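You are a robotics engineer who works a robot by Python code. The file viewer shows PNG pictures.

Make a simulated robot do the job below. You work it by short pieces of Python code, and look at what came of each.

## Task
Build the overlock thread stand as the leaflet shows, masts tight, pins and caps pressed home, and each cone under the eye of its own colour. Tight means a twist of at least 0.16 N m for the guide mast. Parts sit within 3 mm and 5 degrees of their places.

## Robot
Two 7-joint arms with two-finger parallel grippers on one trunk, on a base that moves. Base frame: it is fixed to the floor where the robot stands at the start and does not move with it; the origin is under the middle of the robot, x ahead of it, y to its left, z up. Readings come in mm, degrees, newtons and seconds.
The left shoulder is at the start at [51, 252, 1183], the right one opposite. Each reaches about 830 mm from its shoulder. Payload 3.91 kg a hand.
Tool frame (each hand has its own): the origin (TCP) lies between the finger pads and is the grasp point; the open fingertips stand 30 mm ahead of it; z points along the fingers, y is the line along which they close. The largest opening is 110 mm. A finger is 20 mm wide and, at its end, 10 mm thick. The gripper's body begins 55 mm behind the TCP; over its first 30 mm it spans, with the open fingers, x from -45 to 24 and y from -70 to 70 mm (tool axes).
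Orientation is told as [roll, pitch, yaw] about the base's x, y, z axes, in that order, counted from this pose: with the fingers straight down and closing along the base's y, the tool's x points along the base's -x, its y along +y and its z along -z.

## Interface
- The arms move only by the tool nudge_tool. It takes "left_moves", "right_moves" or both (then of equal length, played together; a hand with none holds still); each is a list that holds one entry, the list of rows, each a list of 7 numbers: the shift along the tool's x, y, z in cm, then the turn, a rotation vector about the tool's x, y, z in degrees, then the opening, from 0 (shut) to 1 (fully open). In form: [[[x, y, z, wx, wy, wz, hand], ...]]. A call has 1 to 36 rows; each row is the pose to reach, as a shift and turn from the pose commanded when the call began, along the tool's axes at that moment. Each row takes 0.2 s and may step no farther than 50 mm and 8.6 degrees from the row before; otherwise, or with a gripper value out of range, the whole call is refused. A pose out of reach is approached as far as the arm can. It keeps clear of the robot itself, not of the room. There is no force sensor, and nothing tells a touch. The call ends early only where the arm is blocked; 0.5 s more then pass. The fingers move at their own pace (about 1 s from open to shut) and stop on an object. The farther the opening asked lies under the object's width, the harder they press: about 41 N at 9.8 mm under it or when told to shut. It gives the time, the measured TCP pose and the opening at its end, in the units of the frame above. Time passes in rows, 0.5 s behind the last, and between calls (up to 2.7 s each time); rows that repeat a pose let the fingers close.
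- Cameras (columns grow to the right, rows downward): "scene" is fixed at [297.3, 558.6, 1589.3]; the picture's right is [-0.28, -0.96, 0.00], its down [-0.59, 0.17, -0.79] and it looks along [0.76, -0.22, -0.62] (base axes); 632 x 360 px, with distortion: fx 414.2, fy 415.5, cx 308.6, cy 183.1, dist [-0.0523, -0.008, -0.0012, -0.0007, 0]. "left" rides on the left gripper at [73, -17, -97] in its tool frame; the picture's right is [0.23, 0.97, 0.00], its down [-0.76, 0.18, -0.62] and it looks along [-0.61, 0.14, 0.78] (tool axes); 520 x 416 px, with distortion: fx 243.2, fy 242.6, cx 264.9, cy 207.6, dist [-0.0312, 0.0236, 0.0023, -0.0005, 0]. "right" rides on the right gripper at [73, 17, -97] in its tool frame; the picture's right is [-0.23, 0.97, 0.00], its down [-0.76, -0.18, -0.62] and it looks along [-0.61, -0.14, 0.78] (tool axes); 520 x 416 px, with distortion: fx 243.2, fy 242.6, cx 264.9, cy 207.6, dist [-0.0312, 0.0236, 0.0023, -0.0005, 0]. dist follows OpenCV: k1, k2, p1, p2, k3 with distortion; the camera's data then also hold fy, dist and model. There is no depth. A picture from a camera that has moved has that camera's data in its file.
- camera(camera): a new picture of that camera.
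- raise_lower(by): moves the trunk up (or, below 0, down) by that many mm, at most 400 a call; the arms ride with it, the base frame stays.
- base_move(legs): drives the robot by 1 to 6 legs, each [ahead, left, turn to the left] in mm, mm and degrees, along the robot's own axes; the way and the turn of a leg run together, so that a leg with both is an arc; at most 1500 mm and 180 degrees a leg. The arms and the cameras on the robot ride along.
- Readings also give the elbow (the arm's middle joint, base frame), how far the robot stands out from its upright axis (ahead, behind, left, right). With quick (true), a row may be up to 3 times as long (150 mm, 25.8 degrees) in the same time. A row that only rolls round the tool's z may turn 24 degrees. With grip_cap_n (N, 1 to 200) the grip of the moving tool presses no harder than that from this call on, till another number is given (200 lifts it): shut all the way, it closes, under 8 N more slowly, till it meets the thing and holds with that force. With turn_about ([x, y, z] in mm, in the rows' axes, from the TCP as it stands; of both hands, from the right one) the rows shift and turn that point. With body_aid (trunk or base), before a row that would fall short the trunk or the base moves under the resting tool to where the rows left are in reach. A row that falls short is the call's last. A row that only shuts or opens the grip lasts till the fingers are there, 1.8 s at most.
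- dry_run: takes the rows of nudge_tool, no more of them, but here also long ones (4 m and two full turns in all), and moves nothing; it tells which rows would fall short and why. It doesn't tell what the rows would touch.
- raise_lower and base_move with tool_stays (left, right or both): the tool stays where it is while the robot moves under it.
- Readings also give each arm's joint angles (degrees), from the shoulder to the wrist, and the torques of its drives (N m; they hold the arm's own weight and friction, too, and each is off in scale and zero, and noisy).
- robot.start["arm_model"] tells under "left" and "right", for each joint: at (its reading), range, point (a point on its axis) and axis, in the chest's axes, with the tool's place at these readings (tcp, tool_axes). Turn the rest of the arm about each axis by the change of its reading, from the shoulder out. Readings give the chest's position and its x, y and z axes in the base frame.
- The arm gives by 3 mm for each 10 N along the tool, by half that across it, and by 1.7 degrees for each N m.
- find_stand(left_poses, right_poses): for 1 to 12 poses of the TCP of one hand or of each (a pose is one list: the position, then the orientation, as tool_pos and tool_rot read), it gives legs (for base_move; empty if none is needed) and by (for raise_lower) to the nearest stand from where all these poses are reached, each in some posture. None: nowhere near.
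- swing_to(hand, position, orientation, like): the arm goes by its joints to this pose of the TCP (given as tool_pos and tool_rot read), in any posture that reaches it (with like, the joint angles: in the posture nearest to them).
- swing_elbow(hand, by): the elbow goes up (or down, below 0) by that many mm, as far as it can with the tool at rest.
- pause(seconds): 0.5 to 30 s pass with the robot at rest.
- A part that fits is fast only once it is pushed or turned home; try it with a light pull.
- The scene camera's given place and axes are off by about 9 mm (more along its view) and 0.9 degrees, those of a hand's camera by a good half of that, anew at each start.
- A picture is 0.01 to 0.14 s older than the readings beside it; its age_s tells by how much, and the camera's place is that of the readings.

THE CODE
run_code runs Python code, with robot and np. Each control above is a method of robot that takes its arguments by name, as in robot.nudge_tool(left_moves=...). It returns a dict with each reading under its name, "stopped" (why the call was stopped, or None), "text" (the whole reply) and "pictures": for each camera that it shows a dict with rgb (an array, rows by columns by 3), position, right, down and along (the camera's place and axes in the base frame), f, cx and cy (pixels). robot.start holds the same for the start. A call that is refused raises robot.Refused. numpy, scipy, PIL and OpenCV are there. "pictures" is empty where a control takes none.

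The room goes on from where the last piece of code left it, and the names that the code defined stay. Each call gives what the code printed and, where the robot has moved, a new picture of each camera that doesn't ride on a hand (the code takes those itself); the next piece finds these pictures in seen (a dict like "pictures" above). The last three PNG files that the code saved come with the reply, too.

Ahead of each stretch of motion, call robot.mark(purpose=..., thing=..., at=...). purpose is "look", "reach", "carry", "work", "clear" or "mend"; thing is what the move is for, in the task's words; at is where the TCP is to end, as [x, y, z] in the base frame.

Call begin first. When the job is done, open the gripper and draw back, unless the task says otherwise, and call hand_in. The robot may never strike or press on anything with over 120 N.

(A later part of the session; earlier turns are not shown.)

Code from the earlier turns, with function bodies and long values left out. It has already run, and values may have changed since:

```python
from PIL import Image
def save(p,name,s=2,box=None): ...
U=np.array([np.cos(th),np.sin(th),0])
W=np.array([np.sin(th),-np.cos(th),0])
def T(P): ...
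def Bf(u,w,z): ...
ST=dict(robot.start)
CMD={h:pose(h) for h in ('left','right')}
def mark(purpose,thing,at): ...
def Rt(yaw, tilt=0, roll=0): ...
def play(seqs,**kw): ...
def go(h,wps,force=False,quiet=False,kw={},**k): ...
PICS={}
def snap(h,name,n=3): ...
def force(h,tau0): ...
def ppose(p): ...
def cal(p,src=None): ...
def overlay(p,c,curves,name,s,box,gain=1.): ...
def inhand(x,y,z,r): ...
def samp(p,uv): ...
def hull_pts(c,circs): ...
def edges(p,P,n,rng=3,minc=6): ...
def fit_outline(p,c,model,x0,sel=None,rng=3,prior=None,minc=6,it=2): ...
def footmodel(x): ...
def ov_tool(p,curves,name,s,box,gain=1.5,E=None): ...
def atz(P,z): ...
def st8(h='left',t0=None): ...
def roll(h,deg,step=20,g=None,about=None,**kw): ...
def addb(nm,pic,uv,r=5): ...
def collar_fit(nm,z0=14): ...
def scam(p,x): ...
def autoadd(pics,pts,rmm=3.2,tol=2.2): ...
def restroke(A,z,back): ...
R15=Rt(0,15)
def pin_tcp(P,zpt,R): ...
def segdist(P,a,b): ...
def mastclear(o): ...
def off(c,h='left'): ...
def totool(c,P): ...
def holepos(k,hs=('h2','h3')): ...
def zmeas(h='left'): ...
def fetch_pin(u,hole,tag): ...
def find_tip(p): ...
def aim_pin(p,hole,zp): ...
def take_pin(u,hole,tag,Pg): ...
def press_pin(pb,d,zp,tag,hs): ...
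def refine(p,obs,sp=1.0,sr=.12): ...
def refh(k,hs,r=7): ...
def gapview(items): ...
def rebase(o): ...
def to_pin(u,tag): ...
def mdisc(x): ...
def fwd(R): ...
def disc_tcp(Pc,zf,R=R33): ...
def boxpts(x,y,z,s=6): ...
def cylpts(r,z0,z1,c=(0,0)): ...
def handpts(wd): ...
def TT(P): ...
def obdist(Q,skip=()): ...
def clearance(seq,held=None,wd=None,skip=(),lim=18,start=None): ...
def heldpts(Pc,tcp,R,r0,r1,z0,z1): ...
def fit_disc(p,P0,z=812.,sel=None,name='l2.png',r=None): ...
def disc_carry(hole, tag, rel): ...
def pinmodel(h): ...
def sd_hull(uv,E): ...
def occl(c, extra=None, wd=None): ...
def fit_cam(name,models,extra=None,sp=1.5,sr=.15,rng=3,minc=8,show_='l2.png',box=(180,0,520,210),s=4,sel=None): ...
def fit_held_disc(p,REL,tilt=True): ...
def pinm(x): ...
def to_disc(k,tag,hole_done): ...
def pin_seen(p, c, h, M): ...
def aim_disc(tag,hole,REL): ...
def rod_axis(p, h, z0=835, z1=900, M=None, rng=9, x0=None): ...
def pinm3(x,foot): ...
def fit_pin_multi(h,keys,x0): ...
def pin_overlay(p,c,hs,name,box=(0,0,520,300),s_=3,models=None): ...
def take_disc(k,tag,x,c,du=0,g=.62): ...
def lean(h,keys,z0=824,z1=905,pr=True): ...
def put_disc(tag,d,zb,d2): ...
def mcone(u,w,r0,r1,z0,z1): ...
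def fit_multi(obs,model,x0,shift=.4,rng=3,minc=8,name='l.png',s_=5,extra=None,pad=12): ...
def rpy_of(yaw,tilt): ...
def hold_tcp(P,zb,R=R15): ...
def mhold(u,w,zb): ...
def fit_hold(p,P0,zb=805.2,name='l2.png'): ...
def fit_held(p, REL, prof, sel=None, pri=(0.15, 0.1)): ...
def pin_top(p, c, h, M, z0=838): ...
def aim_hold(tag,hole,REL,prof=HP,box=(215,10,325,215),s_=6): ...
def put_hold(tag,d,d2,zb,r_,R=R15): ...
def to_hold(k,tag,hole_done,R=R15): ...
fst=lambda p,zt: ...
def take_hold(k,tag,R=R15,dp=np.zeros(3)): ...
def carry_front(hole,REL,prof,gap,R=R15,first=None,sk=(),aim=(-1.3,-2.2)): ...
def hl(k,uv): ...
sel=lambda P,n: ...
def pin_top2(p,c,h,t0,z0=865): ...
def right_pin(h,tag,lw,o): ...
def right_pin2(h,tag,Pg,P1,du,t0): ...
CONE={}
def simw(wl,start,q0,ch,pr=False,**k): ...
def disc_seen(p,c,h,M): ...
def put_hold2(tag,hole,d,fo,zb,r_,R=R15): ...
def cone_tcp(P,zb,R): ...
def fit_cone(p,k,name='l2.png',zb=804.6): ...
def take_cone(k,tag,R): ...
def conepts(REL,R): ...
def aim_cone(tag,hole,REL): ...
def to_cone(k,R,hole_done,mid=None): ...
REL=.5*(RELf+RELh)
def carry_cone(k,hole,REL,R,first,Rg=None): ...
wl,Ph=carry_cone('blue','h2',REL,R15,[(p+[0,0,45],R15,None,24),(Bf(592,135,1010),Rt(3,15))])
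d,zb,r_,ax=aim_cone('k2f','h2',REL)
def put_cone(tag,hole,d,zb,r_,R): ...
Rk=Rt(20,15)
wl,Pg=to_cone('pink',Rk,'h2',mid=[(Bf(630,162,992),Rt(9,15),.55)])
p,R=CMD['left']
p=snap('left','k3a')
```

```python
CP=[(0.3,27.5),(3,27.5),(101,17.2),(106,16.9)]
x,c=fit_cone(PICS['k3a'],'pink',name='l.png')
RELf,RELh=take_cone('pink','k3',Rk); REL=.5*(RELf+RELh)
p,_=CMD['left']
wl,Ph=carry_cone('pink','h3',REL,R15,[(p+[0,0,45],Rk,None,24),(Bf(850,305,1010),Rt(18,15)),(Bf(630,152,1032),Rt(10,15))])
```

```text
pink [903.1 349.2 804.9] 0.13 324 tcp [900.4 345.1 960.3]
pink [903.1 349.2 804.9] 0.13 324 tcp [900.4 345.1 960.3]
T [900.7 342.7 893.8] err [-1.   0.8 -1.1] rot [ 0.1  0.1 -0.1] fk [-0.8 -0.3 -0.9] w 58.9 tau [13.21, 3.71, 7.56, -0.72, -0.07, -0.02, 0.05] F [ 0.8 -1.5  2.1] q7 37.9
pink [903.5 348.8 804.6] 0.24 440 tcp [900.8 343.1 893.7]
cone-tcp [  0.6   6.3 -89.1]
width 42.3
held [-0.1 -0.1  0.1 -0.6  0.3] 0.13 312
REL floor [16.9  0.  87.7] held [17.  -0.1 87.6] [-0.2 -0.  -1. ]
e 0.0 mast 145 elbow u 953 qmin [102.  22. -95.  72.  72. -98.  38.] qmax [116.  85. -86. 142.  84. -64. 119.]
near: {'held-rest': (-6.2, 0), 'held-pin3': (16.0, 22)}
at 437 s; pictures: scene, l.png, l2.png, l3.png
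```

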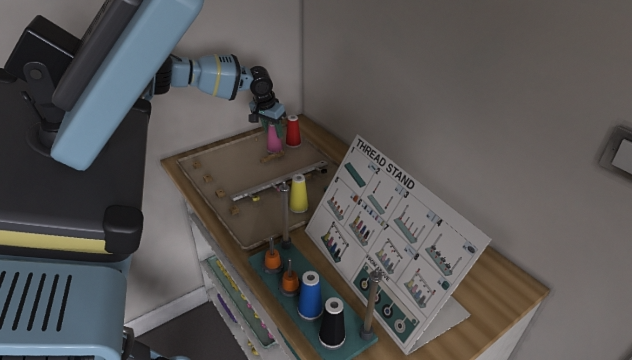

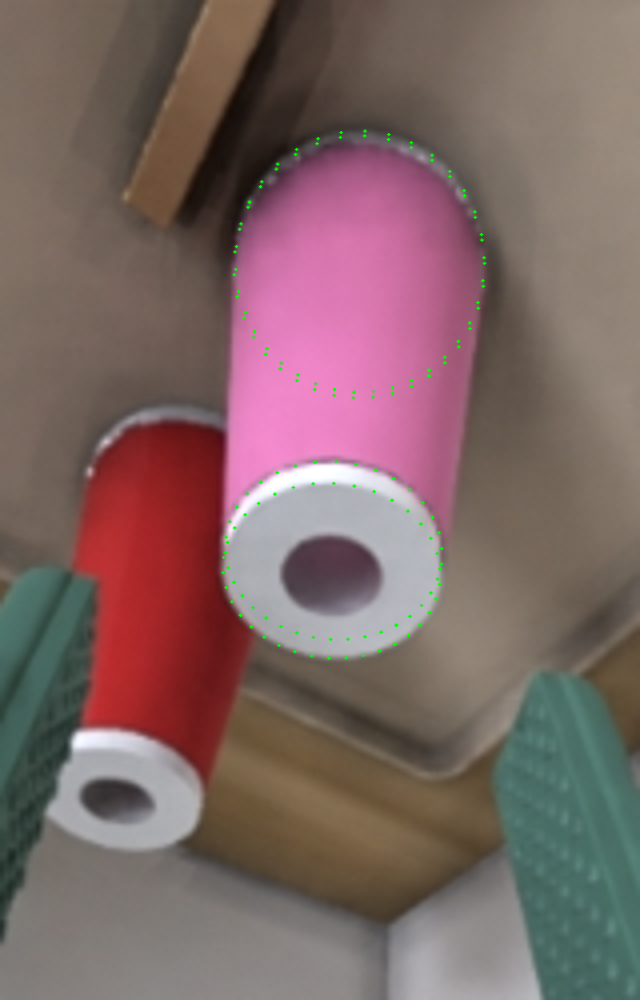

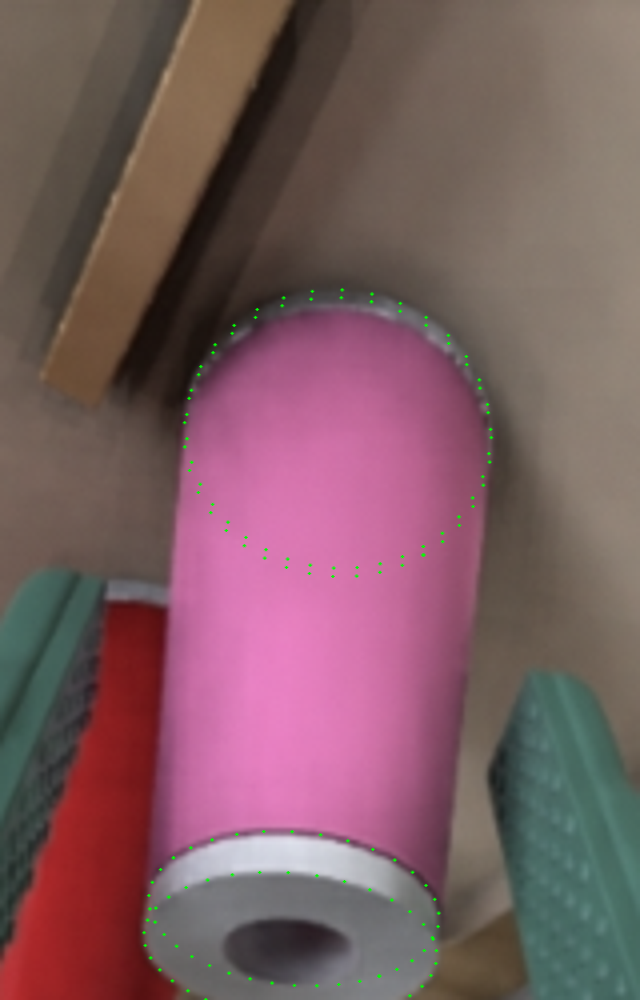

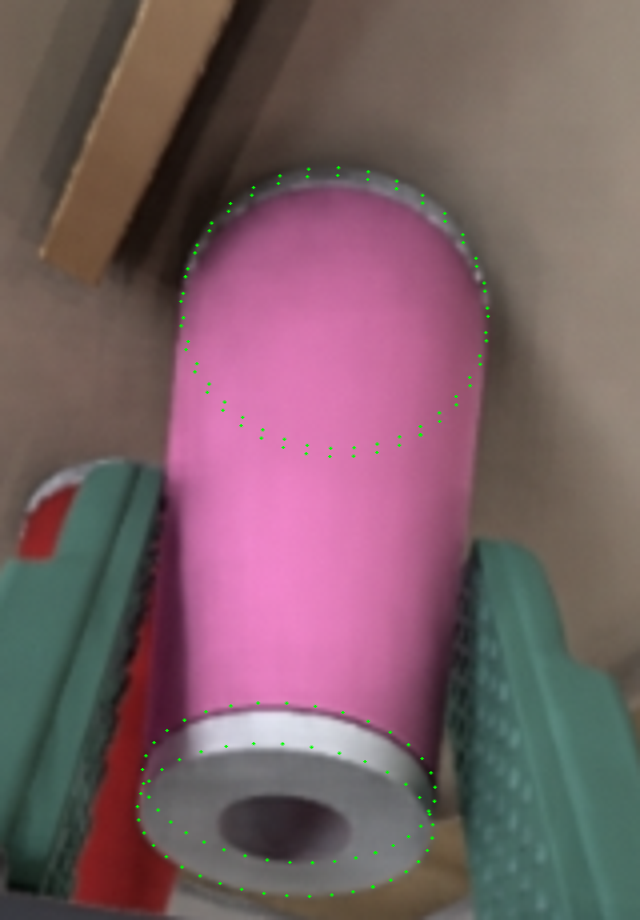

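```python
mark('carry','pink cone',atz(Ph,914)); go('left',wl,blend=.5,quiet=True); st8()
d,zb,r_,ax=aim_cone('k3f','h3',REL); print(T(d)-T([0,0,0]))
```

```text
T [361.9  58.7 963.4] err [-1.9  0.2  0.4] rot [-0.1 -0.1 -0.1] fk [-2.  -0.1  0.6] w 42.3 tau [16.97, 1.05, 7.91, 0.9, -0.25, -0.09, 0.14] F  q7 119.4
held [ 0.1 -0.4 -0.3 -0.   0.1] 0.24 339
REL [17.4  0.  87.9] bottom [362.3  64.9 873.9] axis lean deg [-0.1 -0. ] disc [364.7  65.8] 0.11 tcp [362.2  58.7 963.3]
[2.4 0.9 0. ]
at 442 s; pictures: scene, l.png
```

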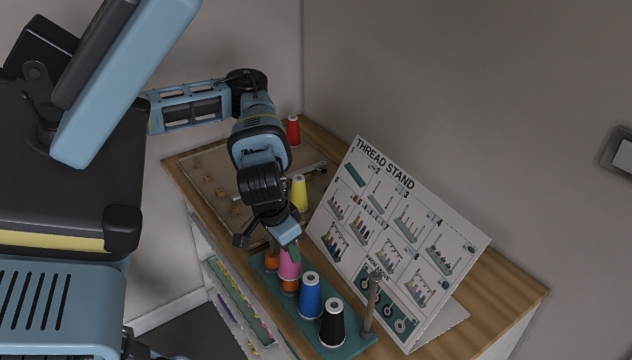

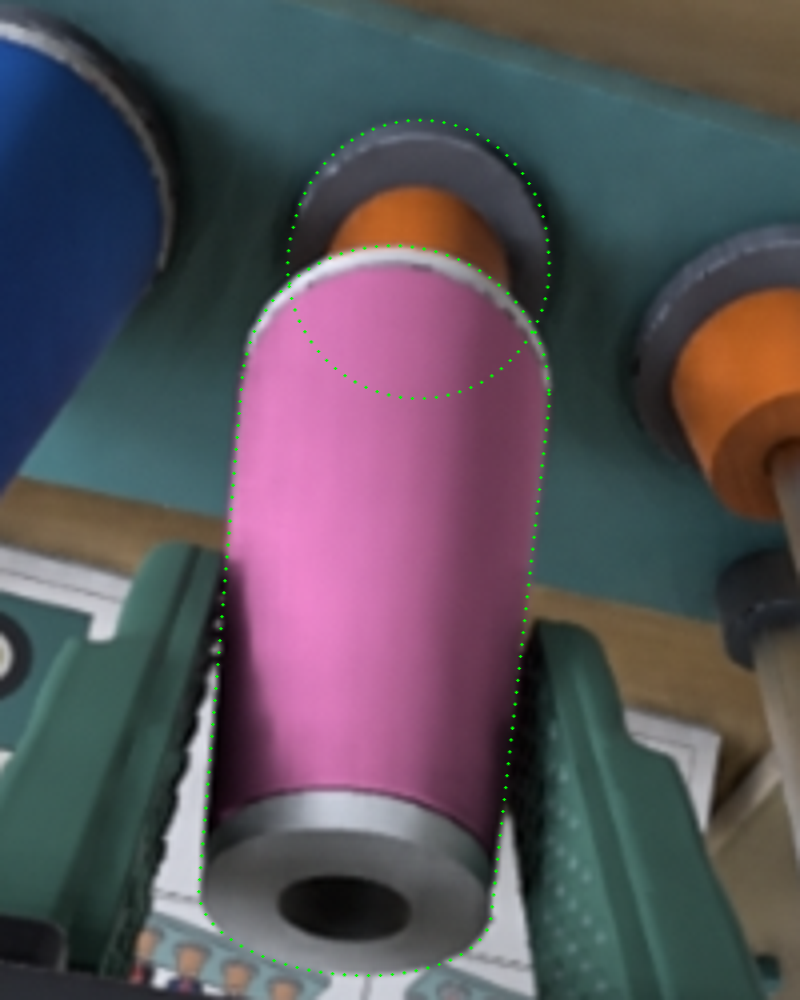

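```python
put_cone('k3','h3',1.9*U+.9*W,zb,r_,R15)
```

```text
T [365.9  59.  918.7] err [ 0.2 -0.4 -0.9] rot [-0.1 -0.1 -0.1] fk [-1.4  1.8 -0.7] w 42.3 tau [17.8, 0.87, 8.2, 1.48, -0.21, -0.25, 0.06] F [ 0.9 -0.6  2.7] q7 119.6
held [-0.   0.   0.  -0.   0.1] 0.13 333
REL [17.3 -0.  87.9] bottom [365.7  65.6 829.1] axis lean deg [-0.1 -0. ] disc [363.8  67. ] 0.62 tcp [365.6  59.5 918.4]
[-1.9  1.4  0. ]
T [364.   61.6 913.8] err [-0.2  1.1 -1.2] rot [ 0.  -0.1 -0.2] fk [-0.9  0.6 -0.7] w 42.3 tau [16.89, 1.35, 8.0, 0.61, -0.38, -0.17, 0.1] F [ 0.   0.9 -0.4] q7 119.4
held [ 0.   0.1  0.  -0.1  0.2] 0.13 336
REL [17.2  0.  87.9] bottom [363.6  67.6 824.7] axis lean deg [-0.2 -0.1] disc [364.2  66. ] 0.12 tcp [363.4  61.5 914.1]
[ 0.6 -1.6  0. ]
at 444 s; pictures: scene, l.png
```

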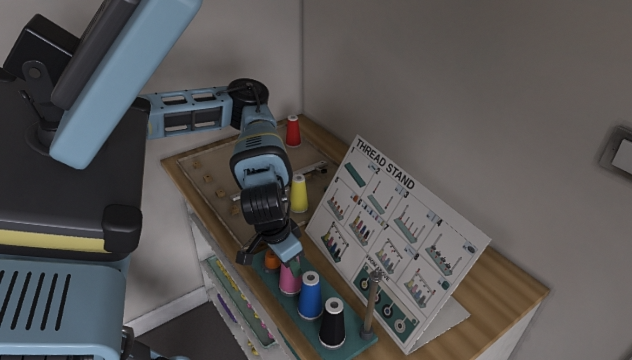

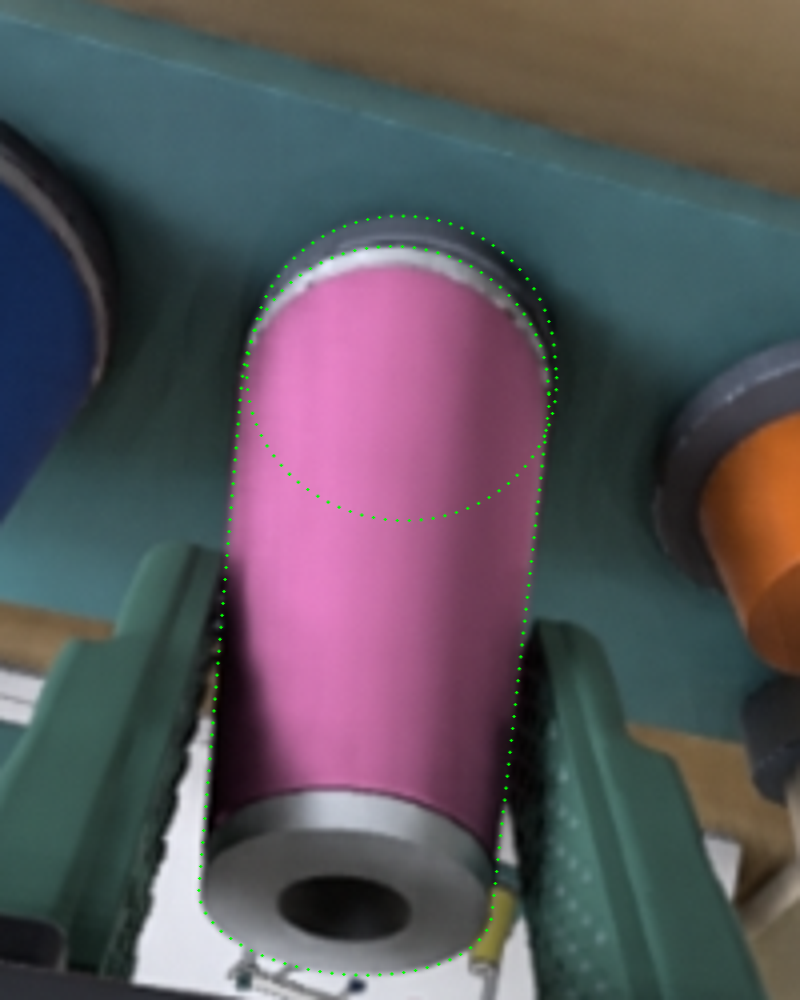

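```python
go('left',[(CMD['left'][0]+.6*U-1.6*W-[0,0,.8],R15,None,2)],quiet=True); st8()
d,zb2,r2,ax=aim_cone('k3i','h3',r_); print(T(d)-T([0,0,0]))
```

```text
T [364.1  61.1 913.8] err [-0.6  2.3 -0.4] rot [-0.3 -0.2 -0.1] fk [-1.   2.2  0.3] w 42.3 tau [15.19, -1.24, 6.99, 2.28, 0.2, 0.06, 0.15] F  q7 119.8
held [ 0.   0.2 -0.  -0.5  0.1] 0.13 336
REL [17.2  0.  87.9] bottom [363.9  68.1 824.4] axis lean deg [-0.1 -0.5] disc [364.3  66.2] 0.13 tcp [363.8  61.4 913.7]
[ 0.4 -2.   0. ]
at 445 s; pictures: scene, l.png
```

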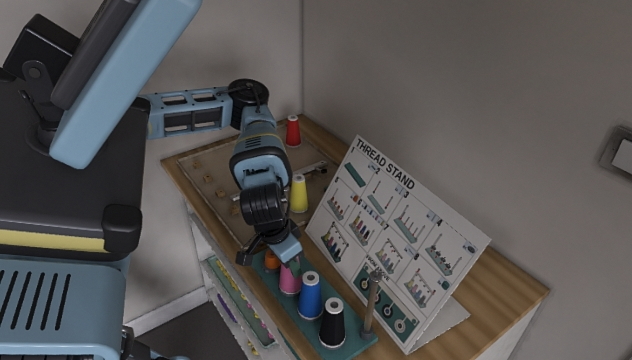

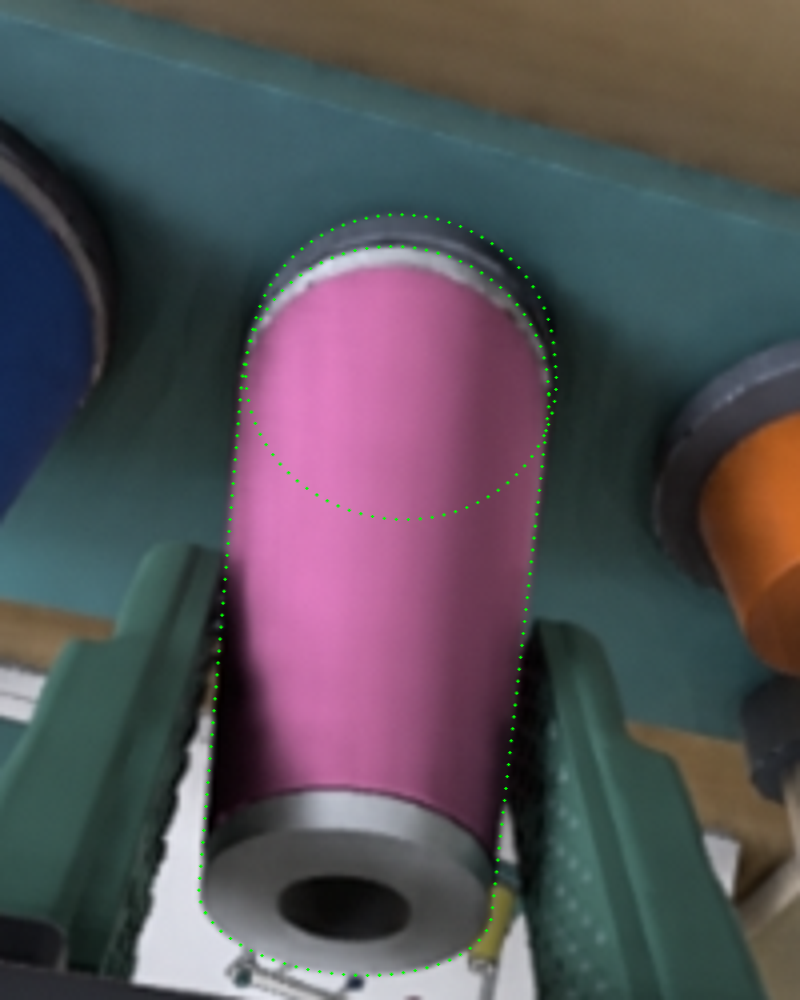

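```python
go('left',[(CMD['left'][0]+[0,0,3.2],R15,None,4)],quiet=True); st8()
d,zb2,r2,ax=aim_cone('k3j','h3',r_); print(T(d)-T([0,0,0]))
```

```text
T [362.3  59.1 916.3] err [-2.5  0.3 -1.1] rot [ 0.  -0.1 -0.2] fk [-1.4  0.6 -1. ] w 42.3 tau [18.08, 0.31, 8.36, 1.79, -0.12, -0.29, 0.12] F  q7 119.8
held [-0.   0.2 -0.  -0.1  0.2] 0.14 333
REL [17.2 -0.  87.9] bottom [362.7  65.4 826.6] axis lean deg [-0.2 -0.1] disc [363.5  65.5] 0.12 tcp [362.5  59.3 916. ]
[0.8 0.1 0. ]
at 445 s; pictures: scene, l.png
```

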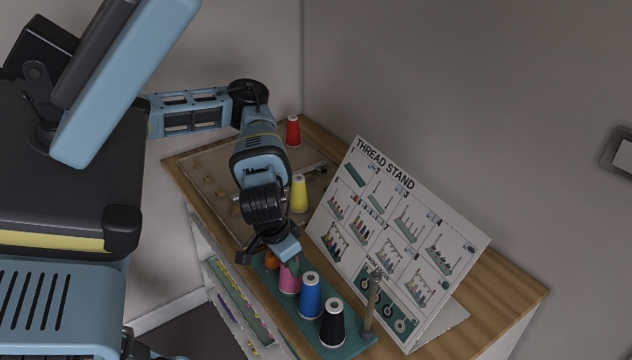

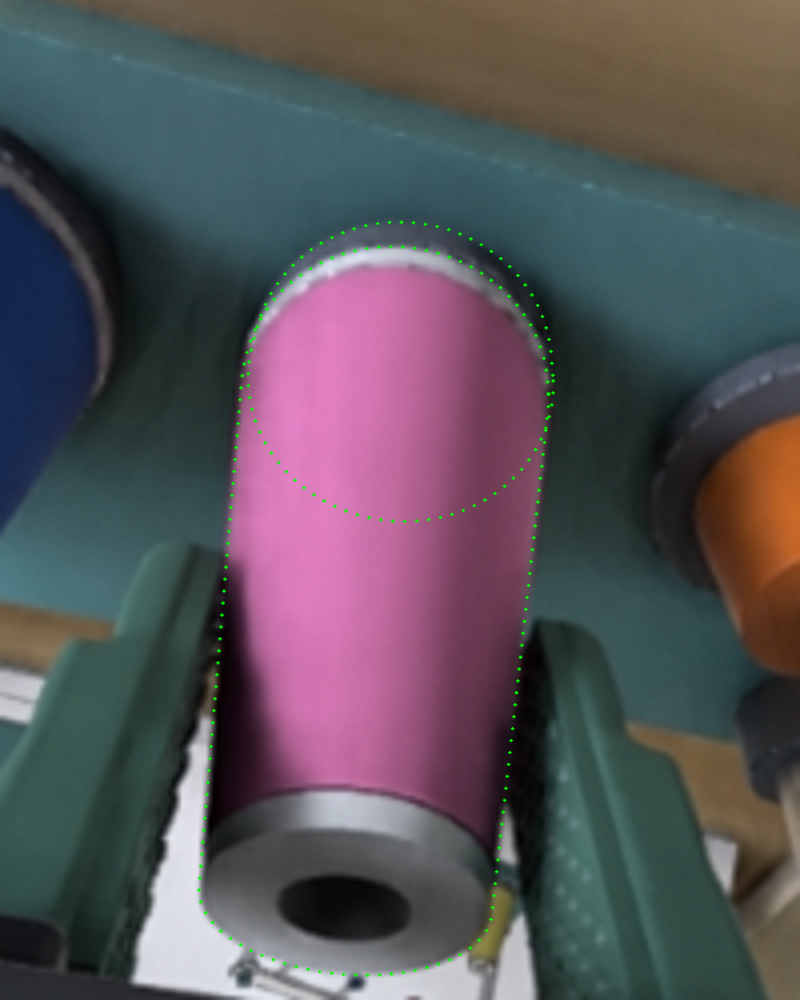

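```python
go('left',[(CMD['left'][0]+.6*U+.1*W-[0,0,2.6],R15,None,3)],quiet=True); st8()
d,zb2,r2,ax=aim_cone('k3k','h3',r_); print(T(d)-T([0,0,0])); assert np.linalg.norm(d)<1.4
CONE['yellow']=np.array([602.3,248.5])
wl,Pg=to_cone('yellow',R15,'h3',mid=[(Bf(590,160,990),Rt(3,15),.55)])
p,R=CMD['left']; mark('clear','pink cone',p+[0,0,75]); play({'left':[(p,R,.54)]})
mark('reach','yellow cone',Pg); go('left',wl,blend=.55,quiet=True); st8()
p=snap('left','k4a'); save(p,'l.png'); x,c=fit_cone(p,'yellow')
```

```text
T [365.5  60.2 913.7] err [ 0.1  1.2 -1.1] rot [ 0.  -0.1 -0.1] fk [-0.8  1.1 -0.1] w 42.3 tau [16.8, 0.1, 7.78, 1.25, -0.23, -0.26, 0.13] F  q7 119.7
held [-0.   0.2 -0.  -0.2  0.1] 0.14 332
REL [17.2 -0.  88. ] bottom [364.9  66.7 824.7] axis lean deg [-0.1 -0.2] disc [364.7  65.9] 0.12 tcp [364.9  60.4 914.1]
[-0.2 -0.7  0. ]
e 0.0 mast 122 elbow u 886 qmin [107.  22. -99. 114.  68. -95.  71.] qmax [114.  67. -93. 142.  77. -79. 120.]
near: {'fing-Ch3': (5.7, 2), 'fing-yellow': (6.4, 14), 'fing-Ch2': (13.1, 0), 'fing-colL': (17.4, 8)}
T [602.7 243.8 961.1] err [ 0.4  1.  -0.5] rot [-0.1 -0.1 -0.1] fk [-1.6  1.4 -1.3] w 60.8 tau [14.4, 0.53, 8.09, 0.8, -0.25, 0.06, 0.12] F  q7 71.3
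yellow [603.1 247.9 804.5] 0.12 320 tcp [602.7 244.  961. ]
at 450 s; pictures: scene, l.png, l2.png
```

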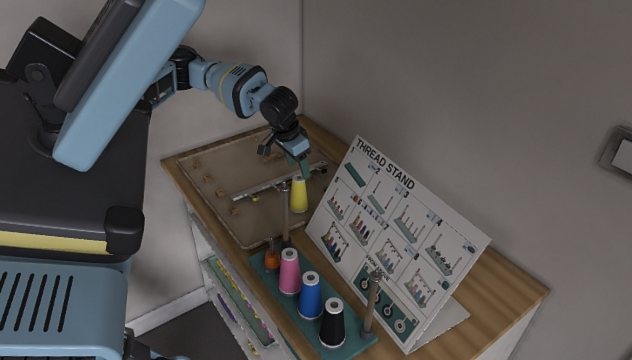

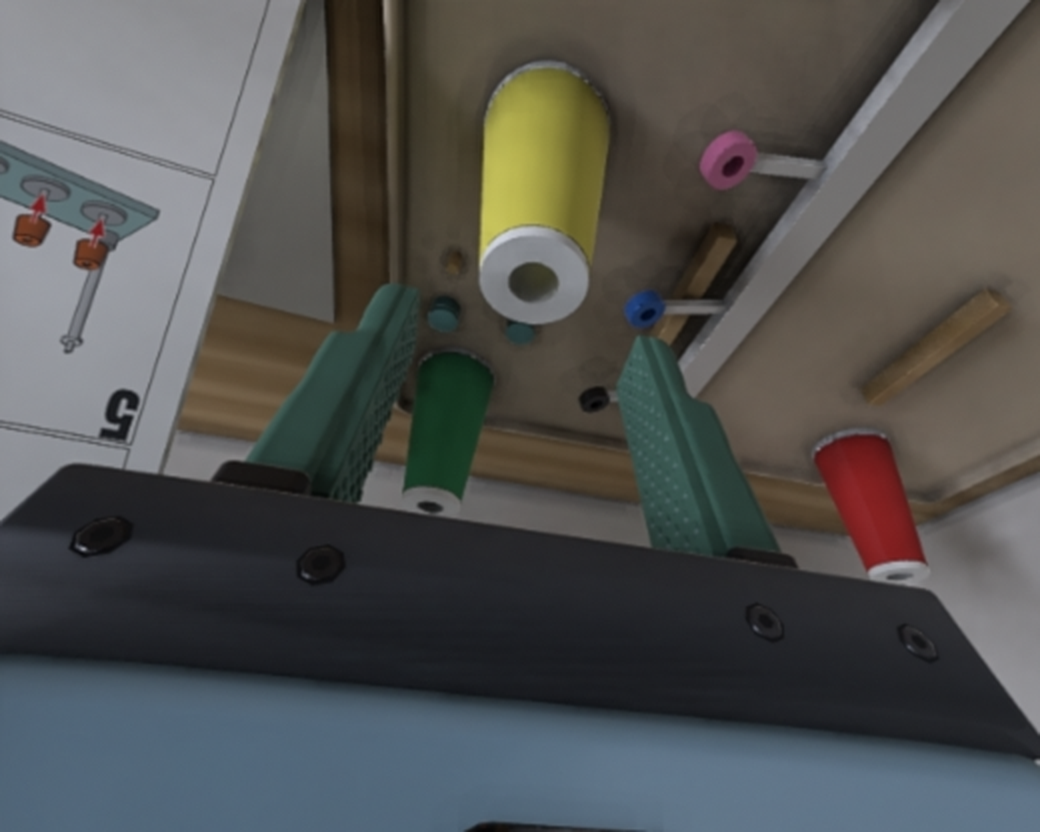

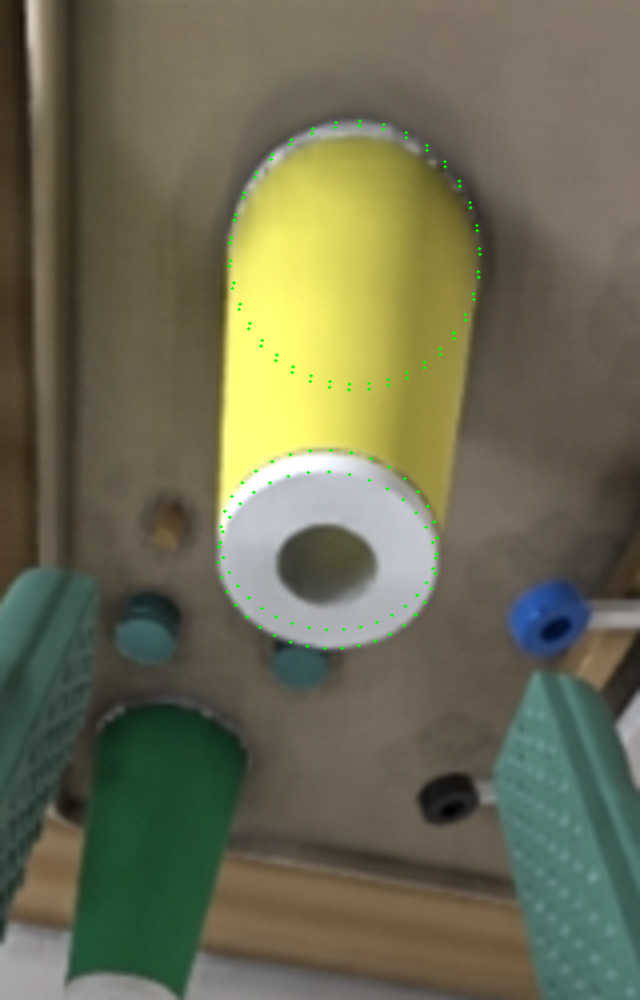

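```python
RELf,RELh=take_cone('yellow','k4',R15); REL=.5*(RELf+RELh)
p,_=CMD['left']
wl,Ph=carry_cone('yellow','h4',REL,R15,[(p+[0,0,45],R15,None,24),(Bf(596,170,1015),Rt(3,15))])
```

```text
yellow [603.1 248.  804.5] 0.12 322 tcp [602.7 244.  961. ]
T [602.2 241.3 893.8] err [-0.5  0.3 -0.3] rot [ 0.   0.2 -0.1] fk [-2.2  1.1 -0.8] w 58.8 tau [14.66, 1.71, 8.36, 0.98, -0.2, 0.03, 0.14] F [ 0.6 -0.6  1.2] q7 73.6
yellow [602.1 248.2 804.8] 0.13 434 tcp [601.6 241.5 893.9]
cone-tcp [  0.5   6.7 -89.2]
width 42.5
held [ 0.1 -0.   0.6 -1.   0.1] 0.13 310
REL floor [16.5  0.  87.9] held [16.3  0.1 87.3] [-0.2 -0.  -1. ]
e 0.0 mast 151 elbow u 890 qmin [105.  36. -98. 113.  67. -96.  73.] qmax [119.  68. -89. 142.  85. -73. 119.]
near: {'held-pin4': (16.0, 15)}
at 452 s; pictures: scene, l2.png, l3.png
```

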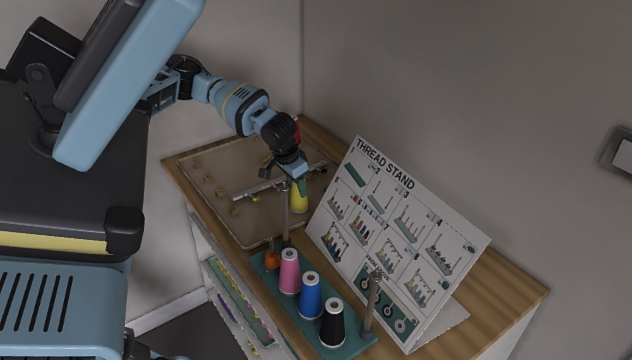

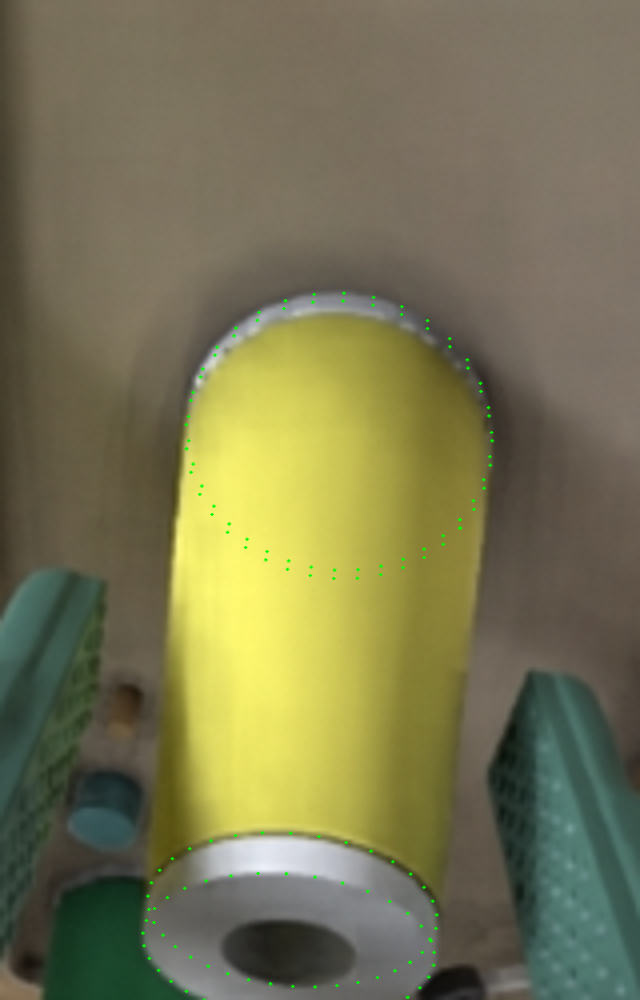

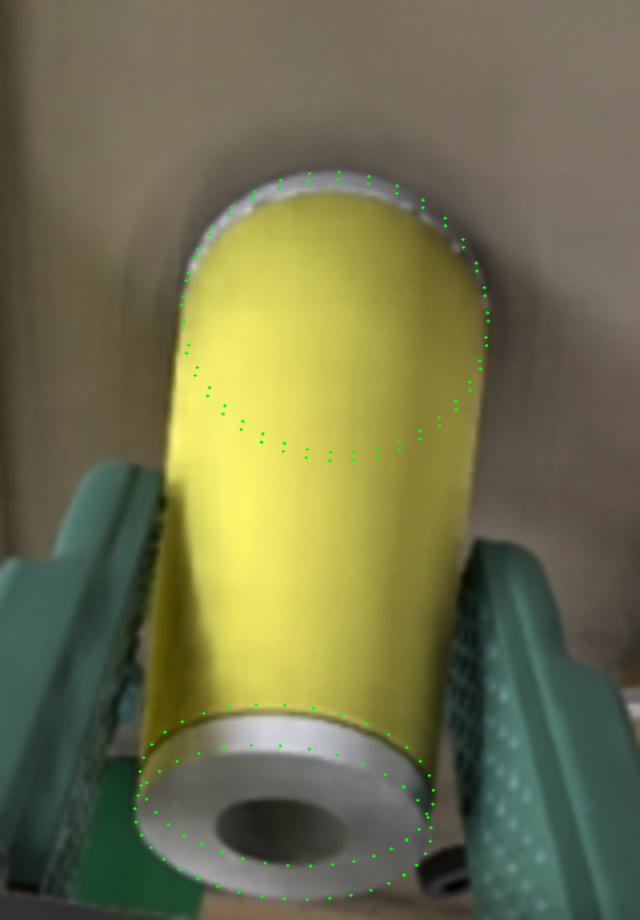

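```python
mark('carry','yellow cone',atz(Ph,914)); go('left',wl,blend=.5,quiet=True); st8()
d,zb,r_,ax=aim_cone('k4f','h4',REL); print(T(d)-T([0,0,0]))
```

```text
T [442.4  58.4 961.5] err [-1.3  0.5 -1.4] rot [0.  0.2 0.2] fk [-1.2  0.6 -0.6] w 42.5 tau [15.0, 1.16, 7.09, 0.65, -0.28, -0.18, 0.06] F  q7 118.9
held [ 0.1 -0.1 -0.3  0.   0.1] 0.25 338
REL [16.6  0.2 87.8] bottom [442.4  65.2 872.7] axis lean deg [-0.1  0. ] disc [443.4  66.2] 0.12 tcp [442.4  58.8 961.8]
[1.  1.1 0. ]
at 455 s; pictures: scene, l.png
```

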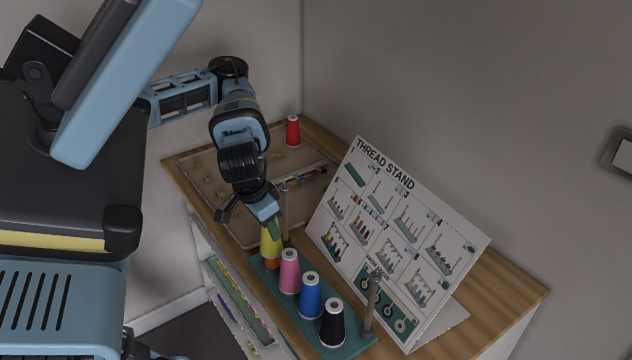

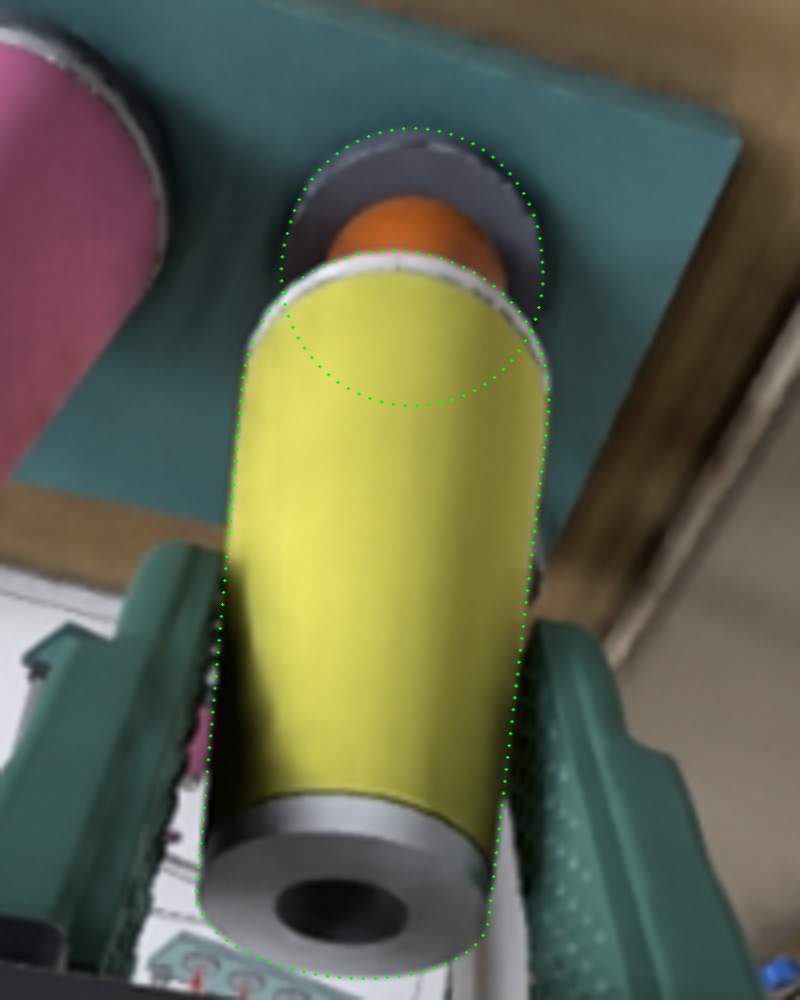

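```python
Pi=CMD['left'][0]+1.4*U+.6*W; z0=CMD['left'][0][2]; t0=np.array(ST['left_joint torques'])
go('left',[(atz(Pi,z0-(zb-860)),R15,None,10),(atz(Pi,z0-(zb-829.5)),R15,None,10)],blend=.2,quiet=True); st8(t0=t0)
d,zb2,r2,ax=aim_cone('k4g','h4',r_); print(T(d)-T([0,0,0]))
```

```text
T [443.9  59.7 918.6] err [-1.2  1.1 -1.1] rot [0.  0.2 0.2] fk [-1.8  0.8 -0.1] w 42.5 tau [15.67, 0.91, 7.33, 1.67, -0.13, -0.07, 0.08] F [ 0.  -1.8  2.7] q7 119.5
held [ 0.1  0.1  0.  -0.1  0.1] 0.13 342
REL [16.6  0.3 87.8] bottom [443.3  66.4 829.1] axis lean deg [-0.1 -0.1] disc [444.   66.4] 0.12 tcp [443.4  59.9 918.3]
[ 0.6 -0.   0. ]
at 457 s; pictures: scene, l.png
```

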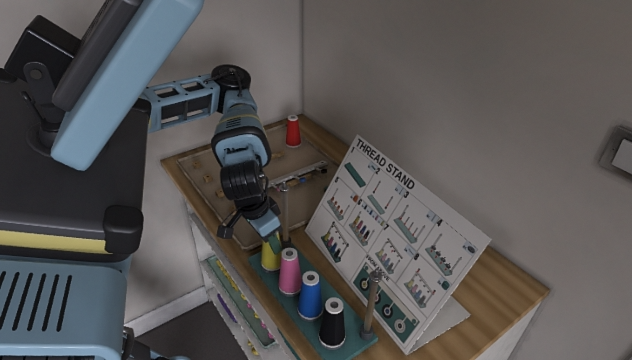

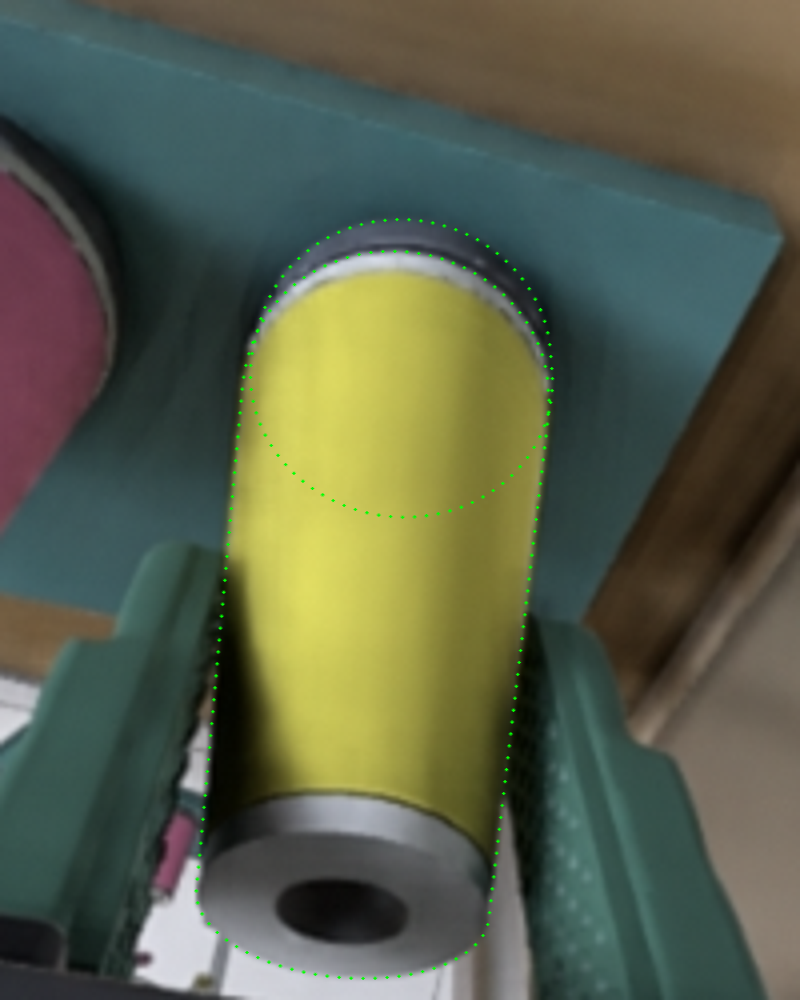

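```python
go('left',[(CMD['left'][0]+1.0*U-.2*W-[0,0,4.6],R15,None,3.5)],quiet=True); st8(t0=t0)
d,zb2,r2,ax=aim_cone('k4h','h4',r_); print(T(d)-T([0,0,0]))
ims=[overlay(PICS['o2a'],cal(PICS['o2a']),[],None,6,(0,40,190,250),1.3),overlay(PICS['k2a'],cal(PICS['k2a']),[],None,5,(270,0,500,252),1.5)]
Image.fromarray(np.concatenate(ims,1)).save('l2.png')
ims=[overlay(PICS['k3a'],cal(PICS['k3a']),[],None,10,(0,0,80,70),1.6),overlay(PICS['d4a'],cal(PICS['d4a']),[],None,10,(0,120,80,190),1.6)]
Image.fromarray(np.concatenate(ims,1)).save('l3.png')
```

```text
T [444.8  60.2 914.9] err [-1.3  1.9 -0.2] rot [0.  0.2 0.2] fk [-0.9  1.3  0.2] w 42.5 tau [15.12, 0.18, 7.12, 1.64, -0.22, -0.18, 0.08] F [ 0.1 -1.2  1.8] q7 119.5
held [ 0.   0.1  0.  -0.2  0.1] 0.13 341
REL [16.5  0.2 87.8] bottom [444.8  66.9 825.6] axis lean deg [-0.1 -0.2] disc [443.8  66.8] 0.12 tcp [444.8  60.3 914.8]
[-1.  -0.1  0. ]
at 458 s; pictures: scene, l.png, l3.png
```

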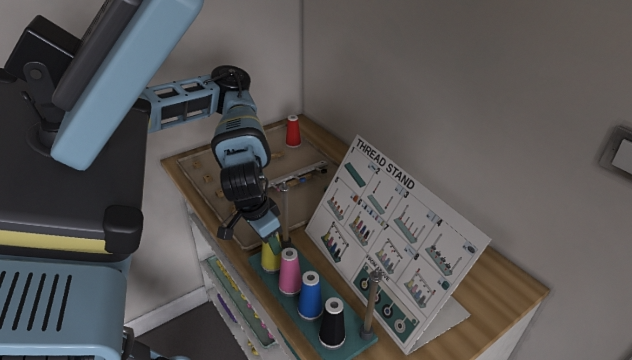

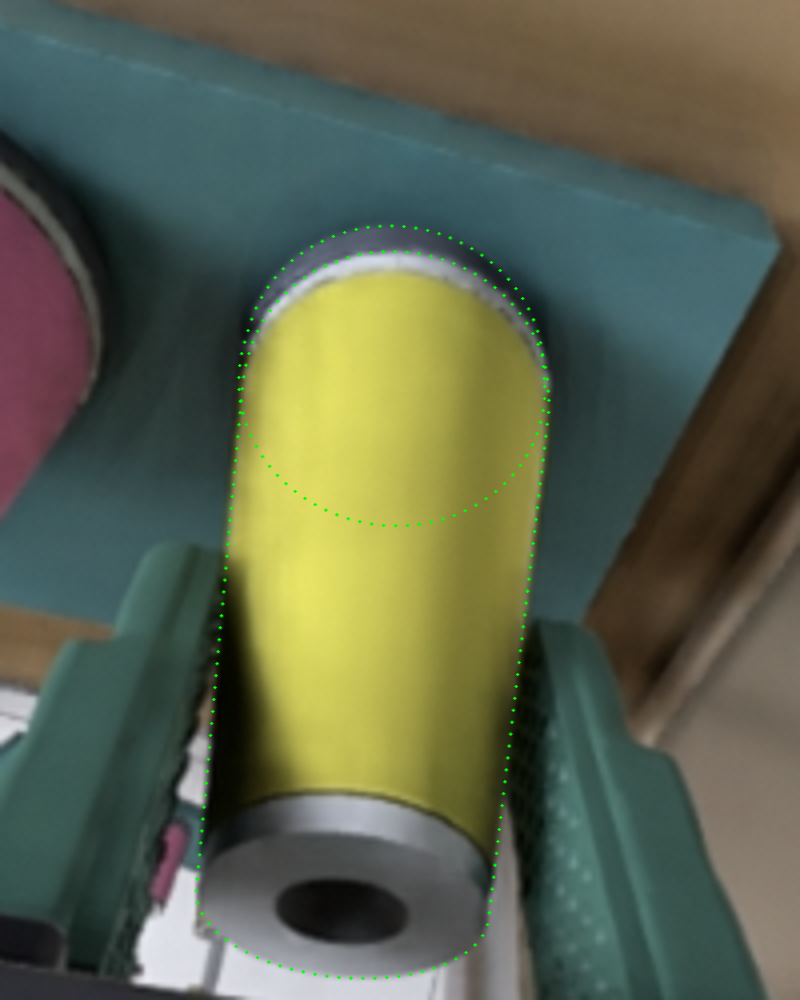

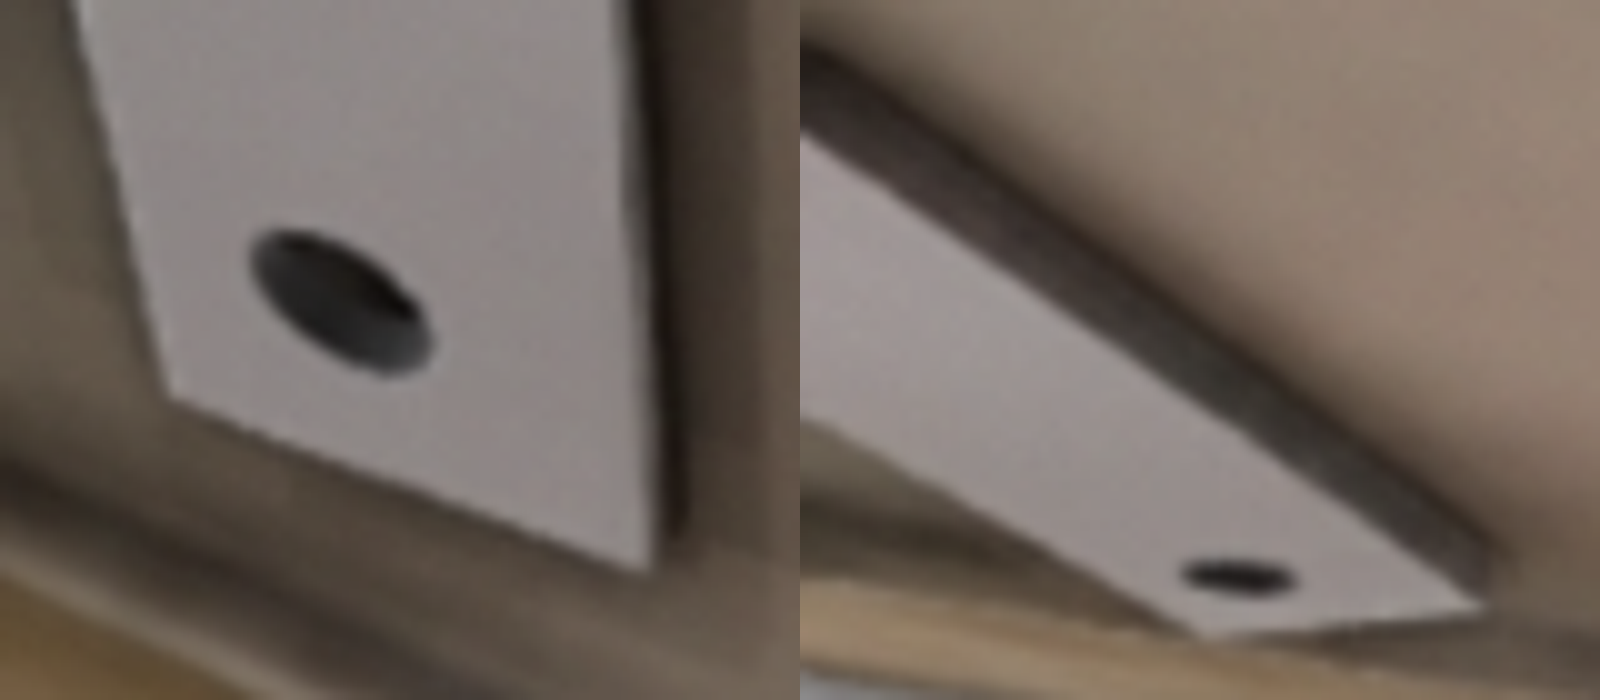

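```python
overlay(PICS['o2a'],cal(PICS['o2a']),[],'l.png',7,(0,40,190,210),1.3)
overlay(PICS['k2a'],cal(PICS['k2a']),[],'l2.png',7,(330,0,500,130),1.5)
overlay(PICS['k4a'],cal(PICS['k4a']),[],'l3.png',5,(280,0,520,220),1.5)
```

```text
at 458 s; pictures: l.png, l2.png, l3.png
```

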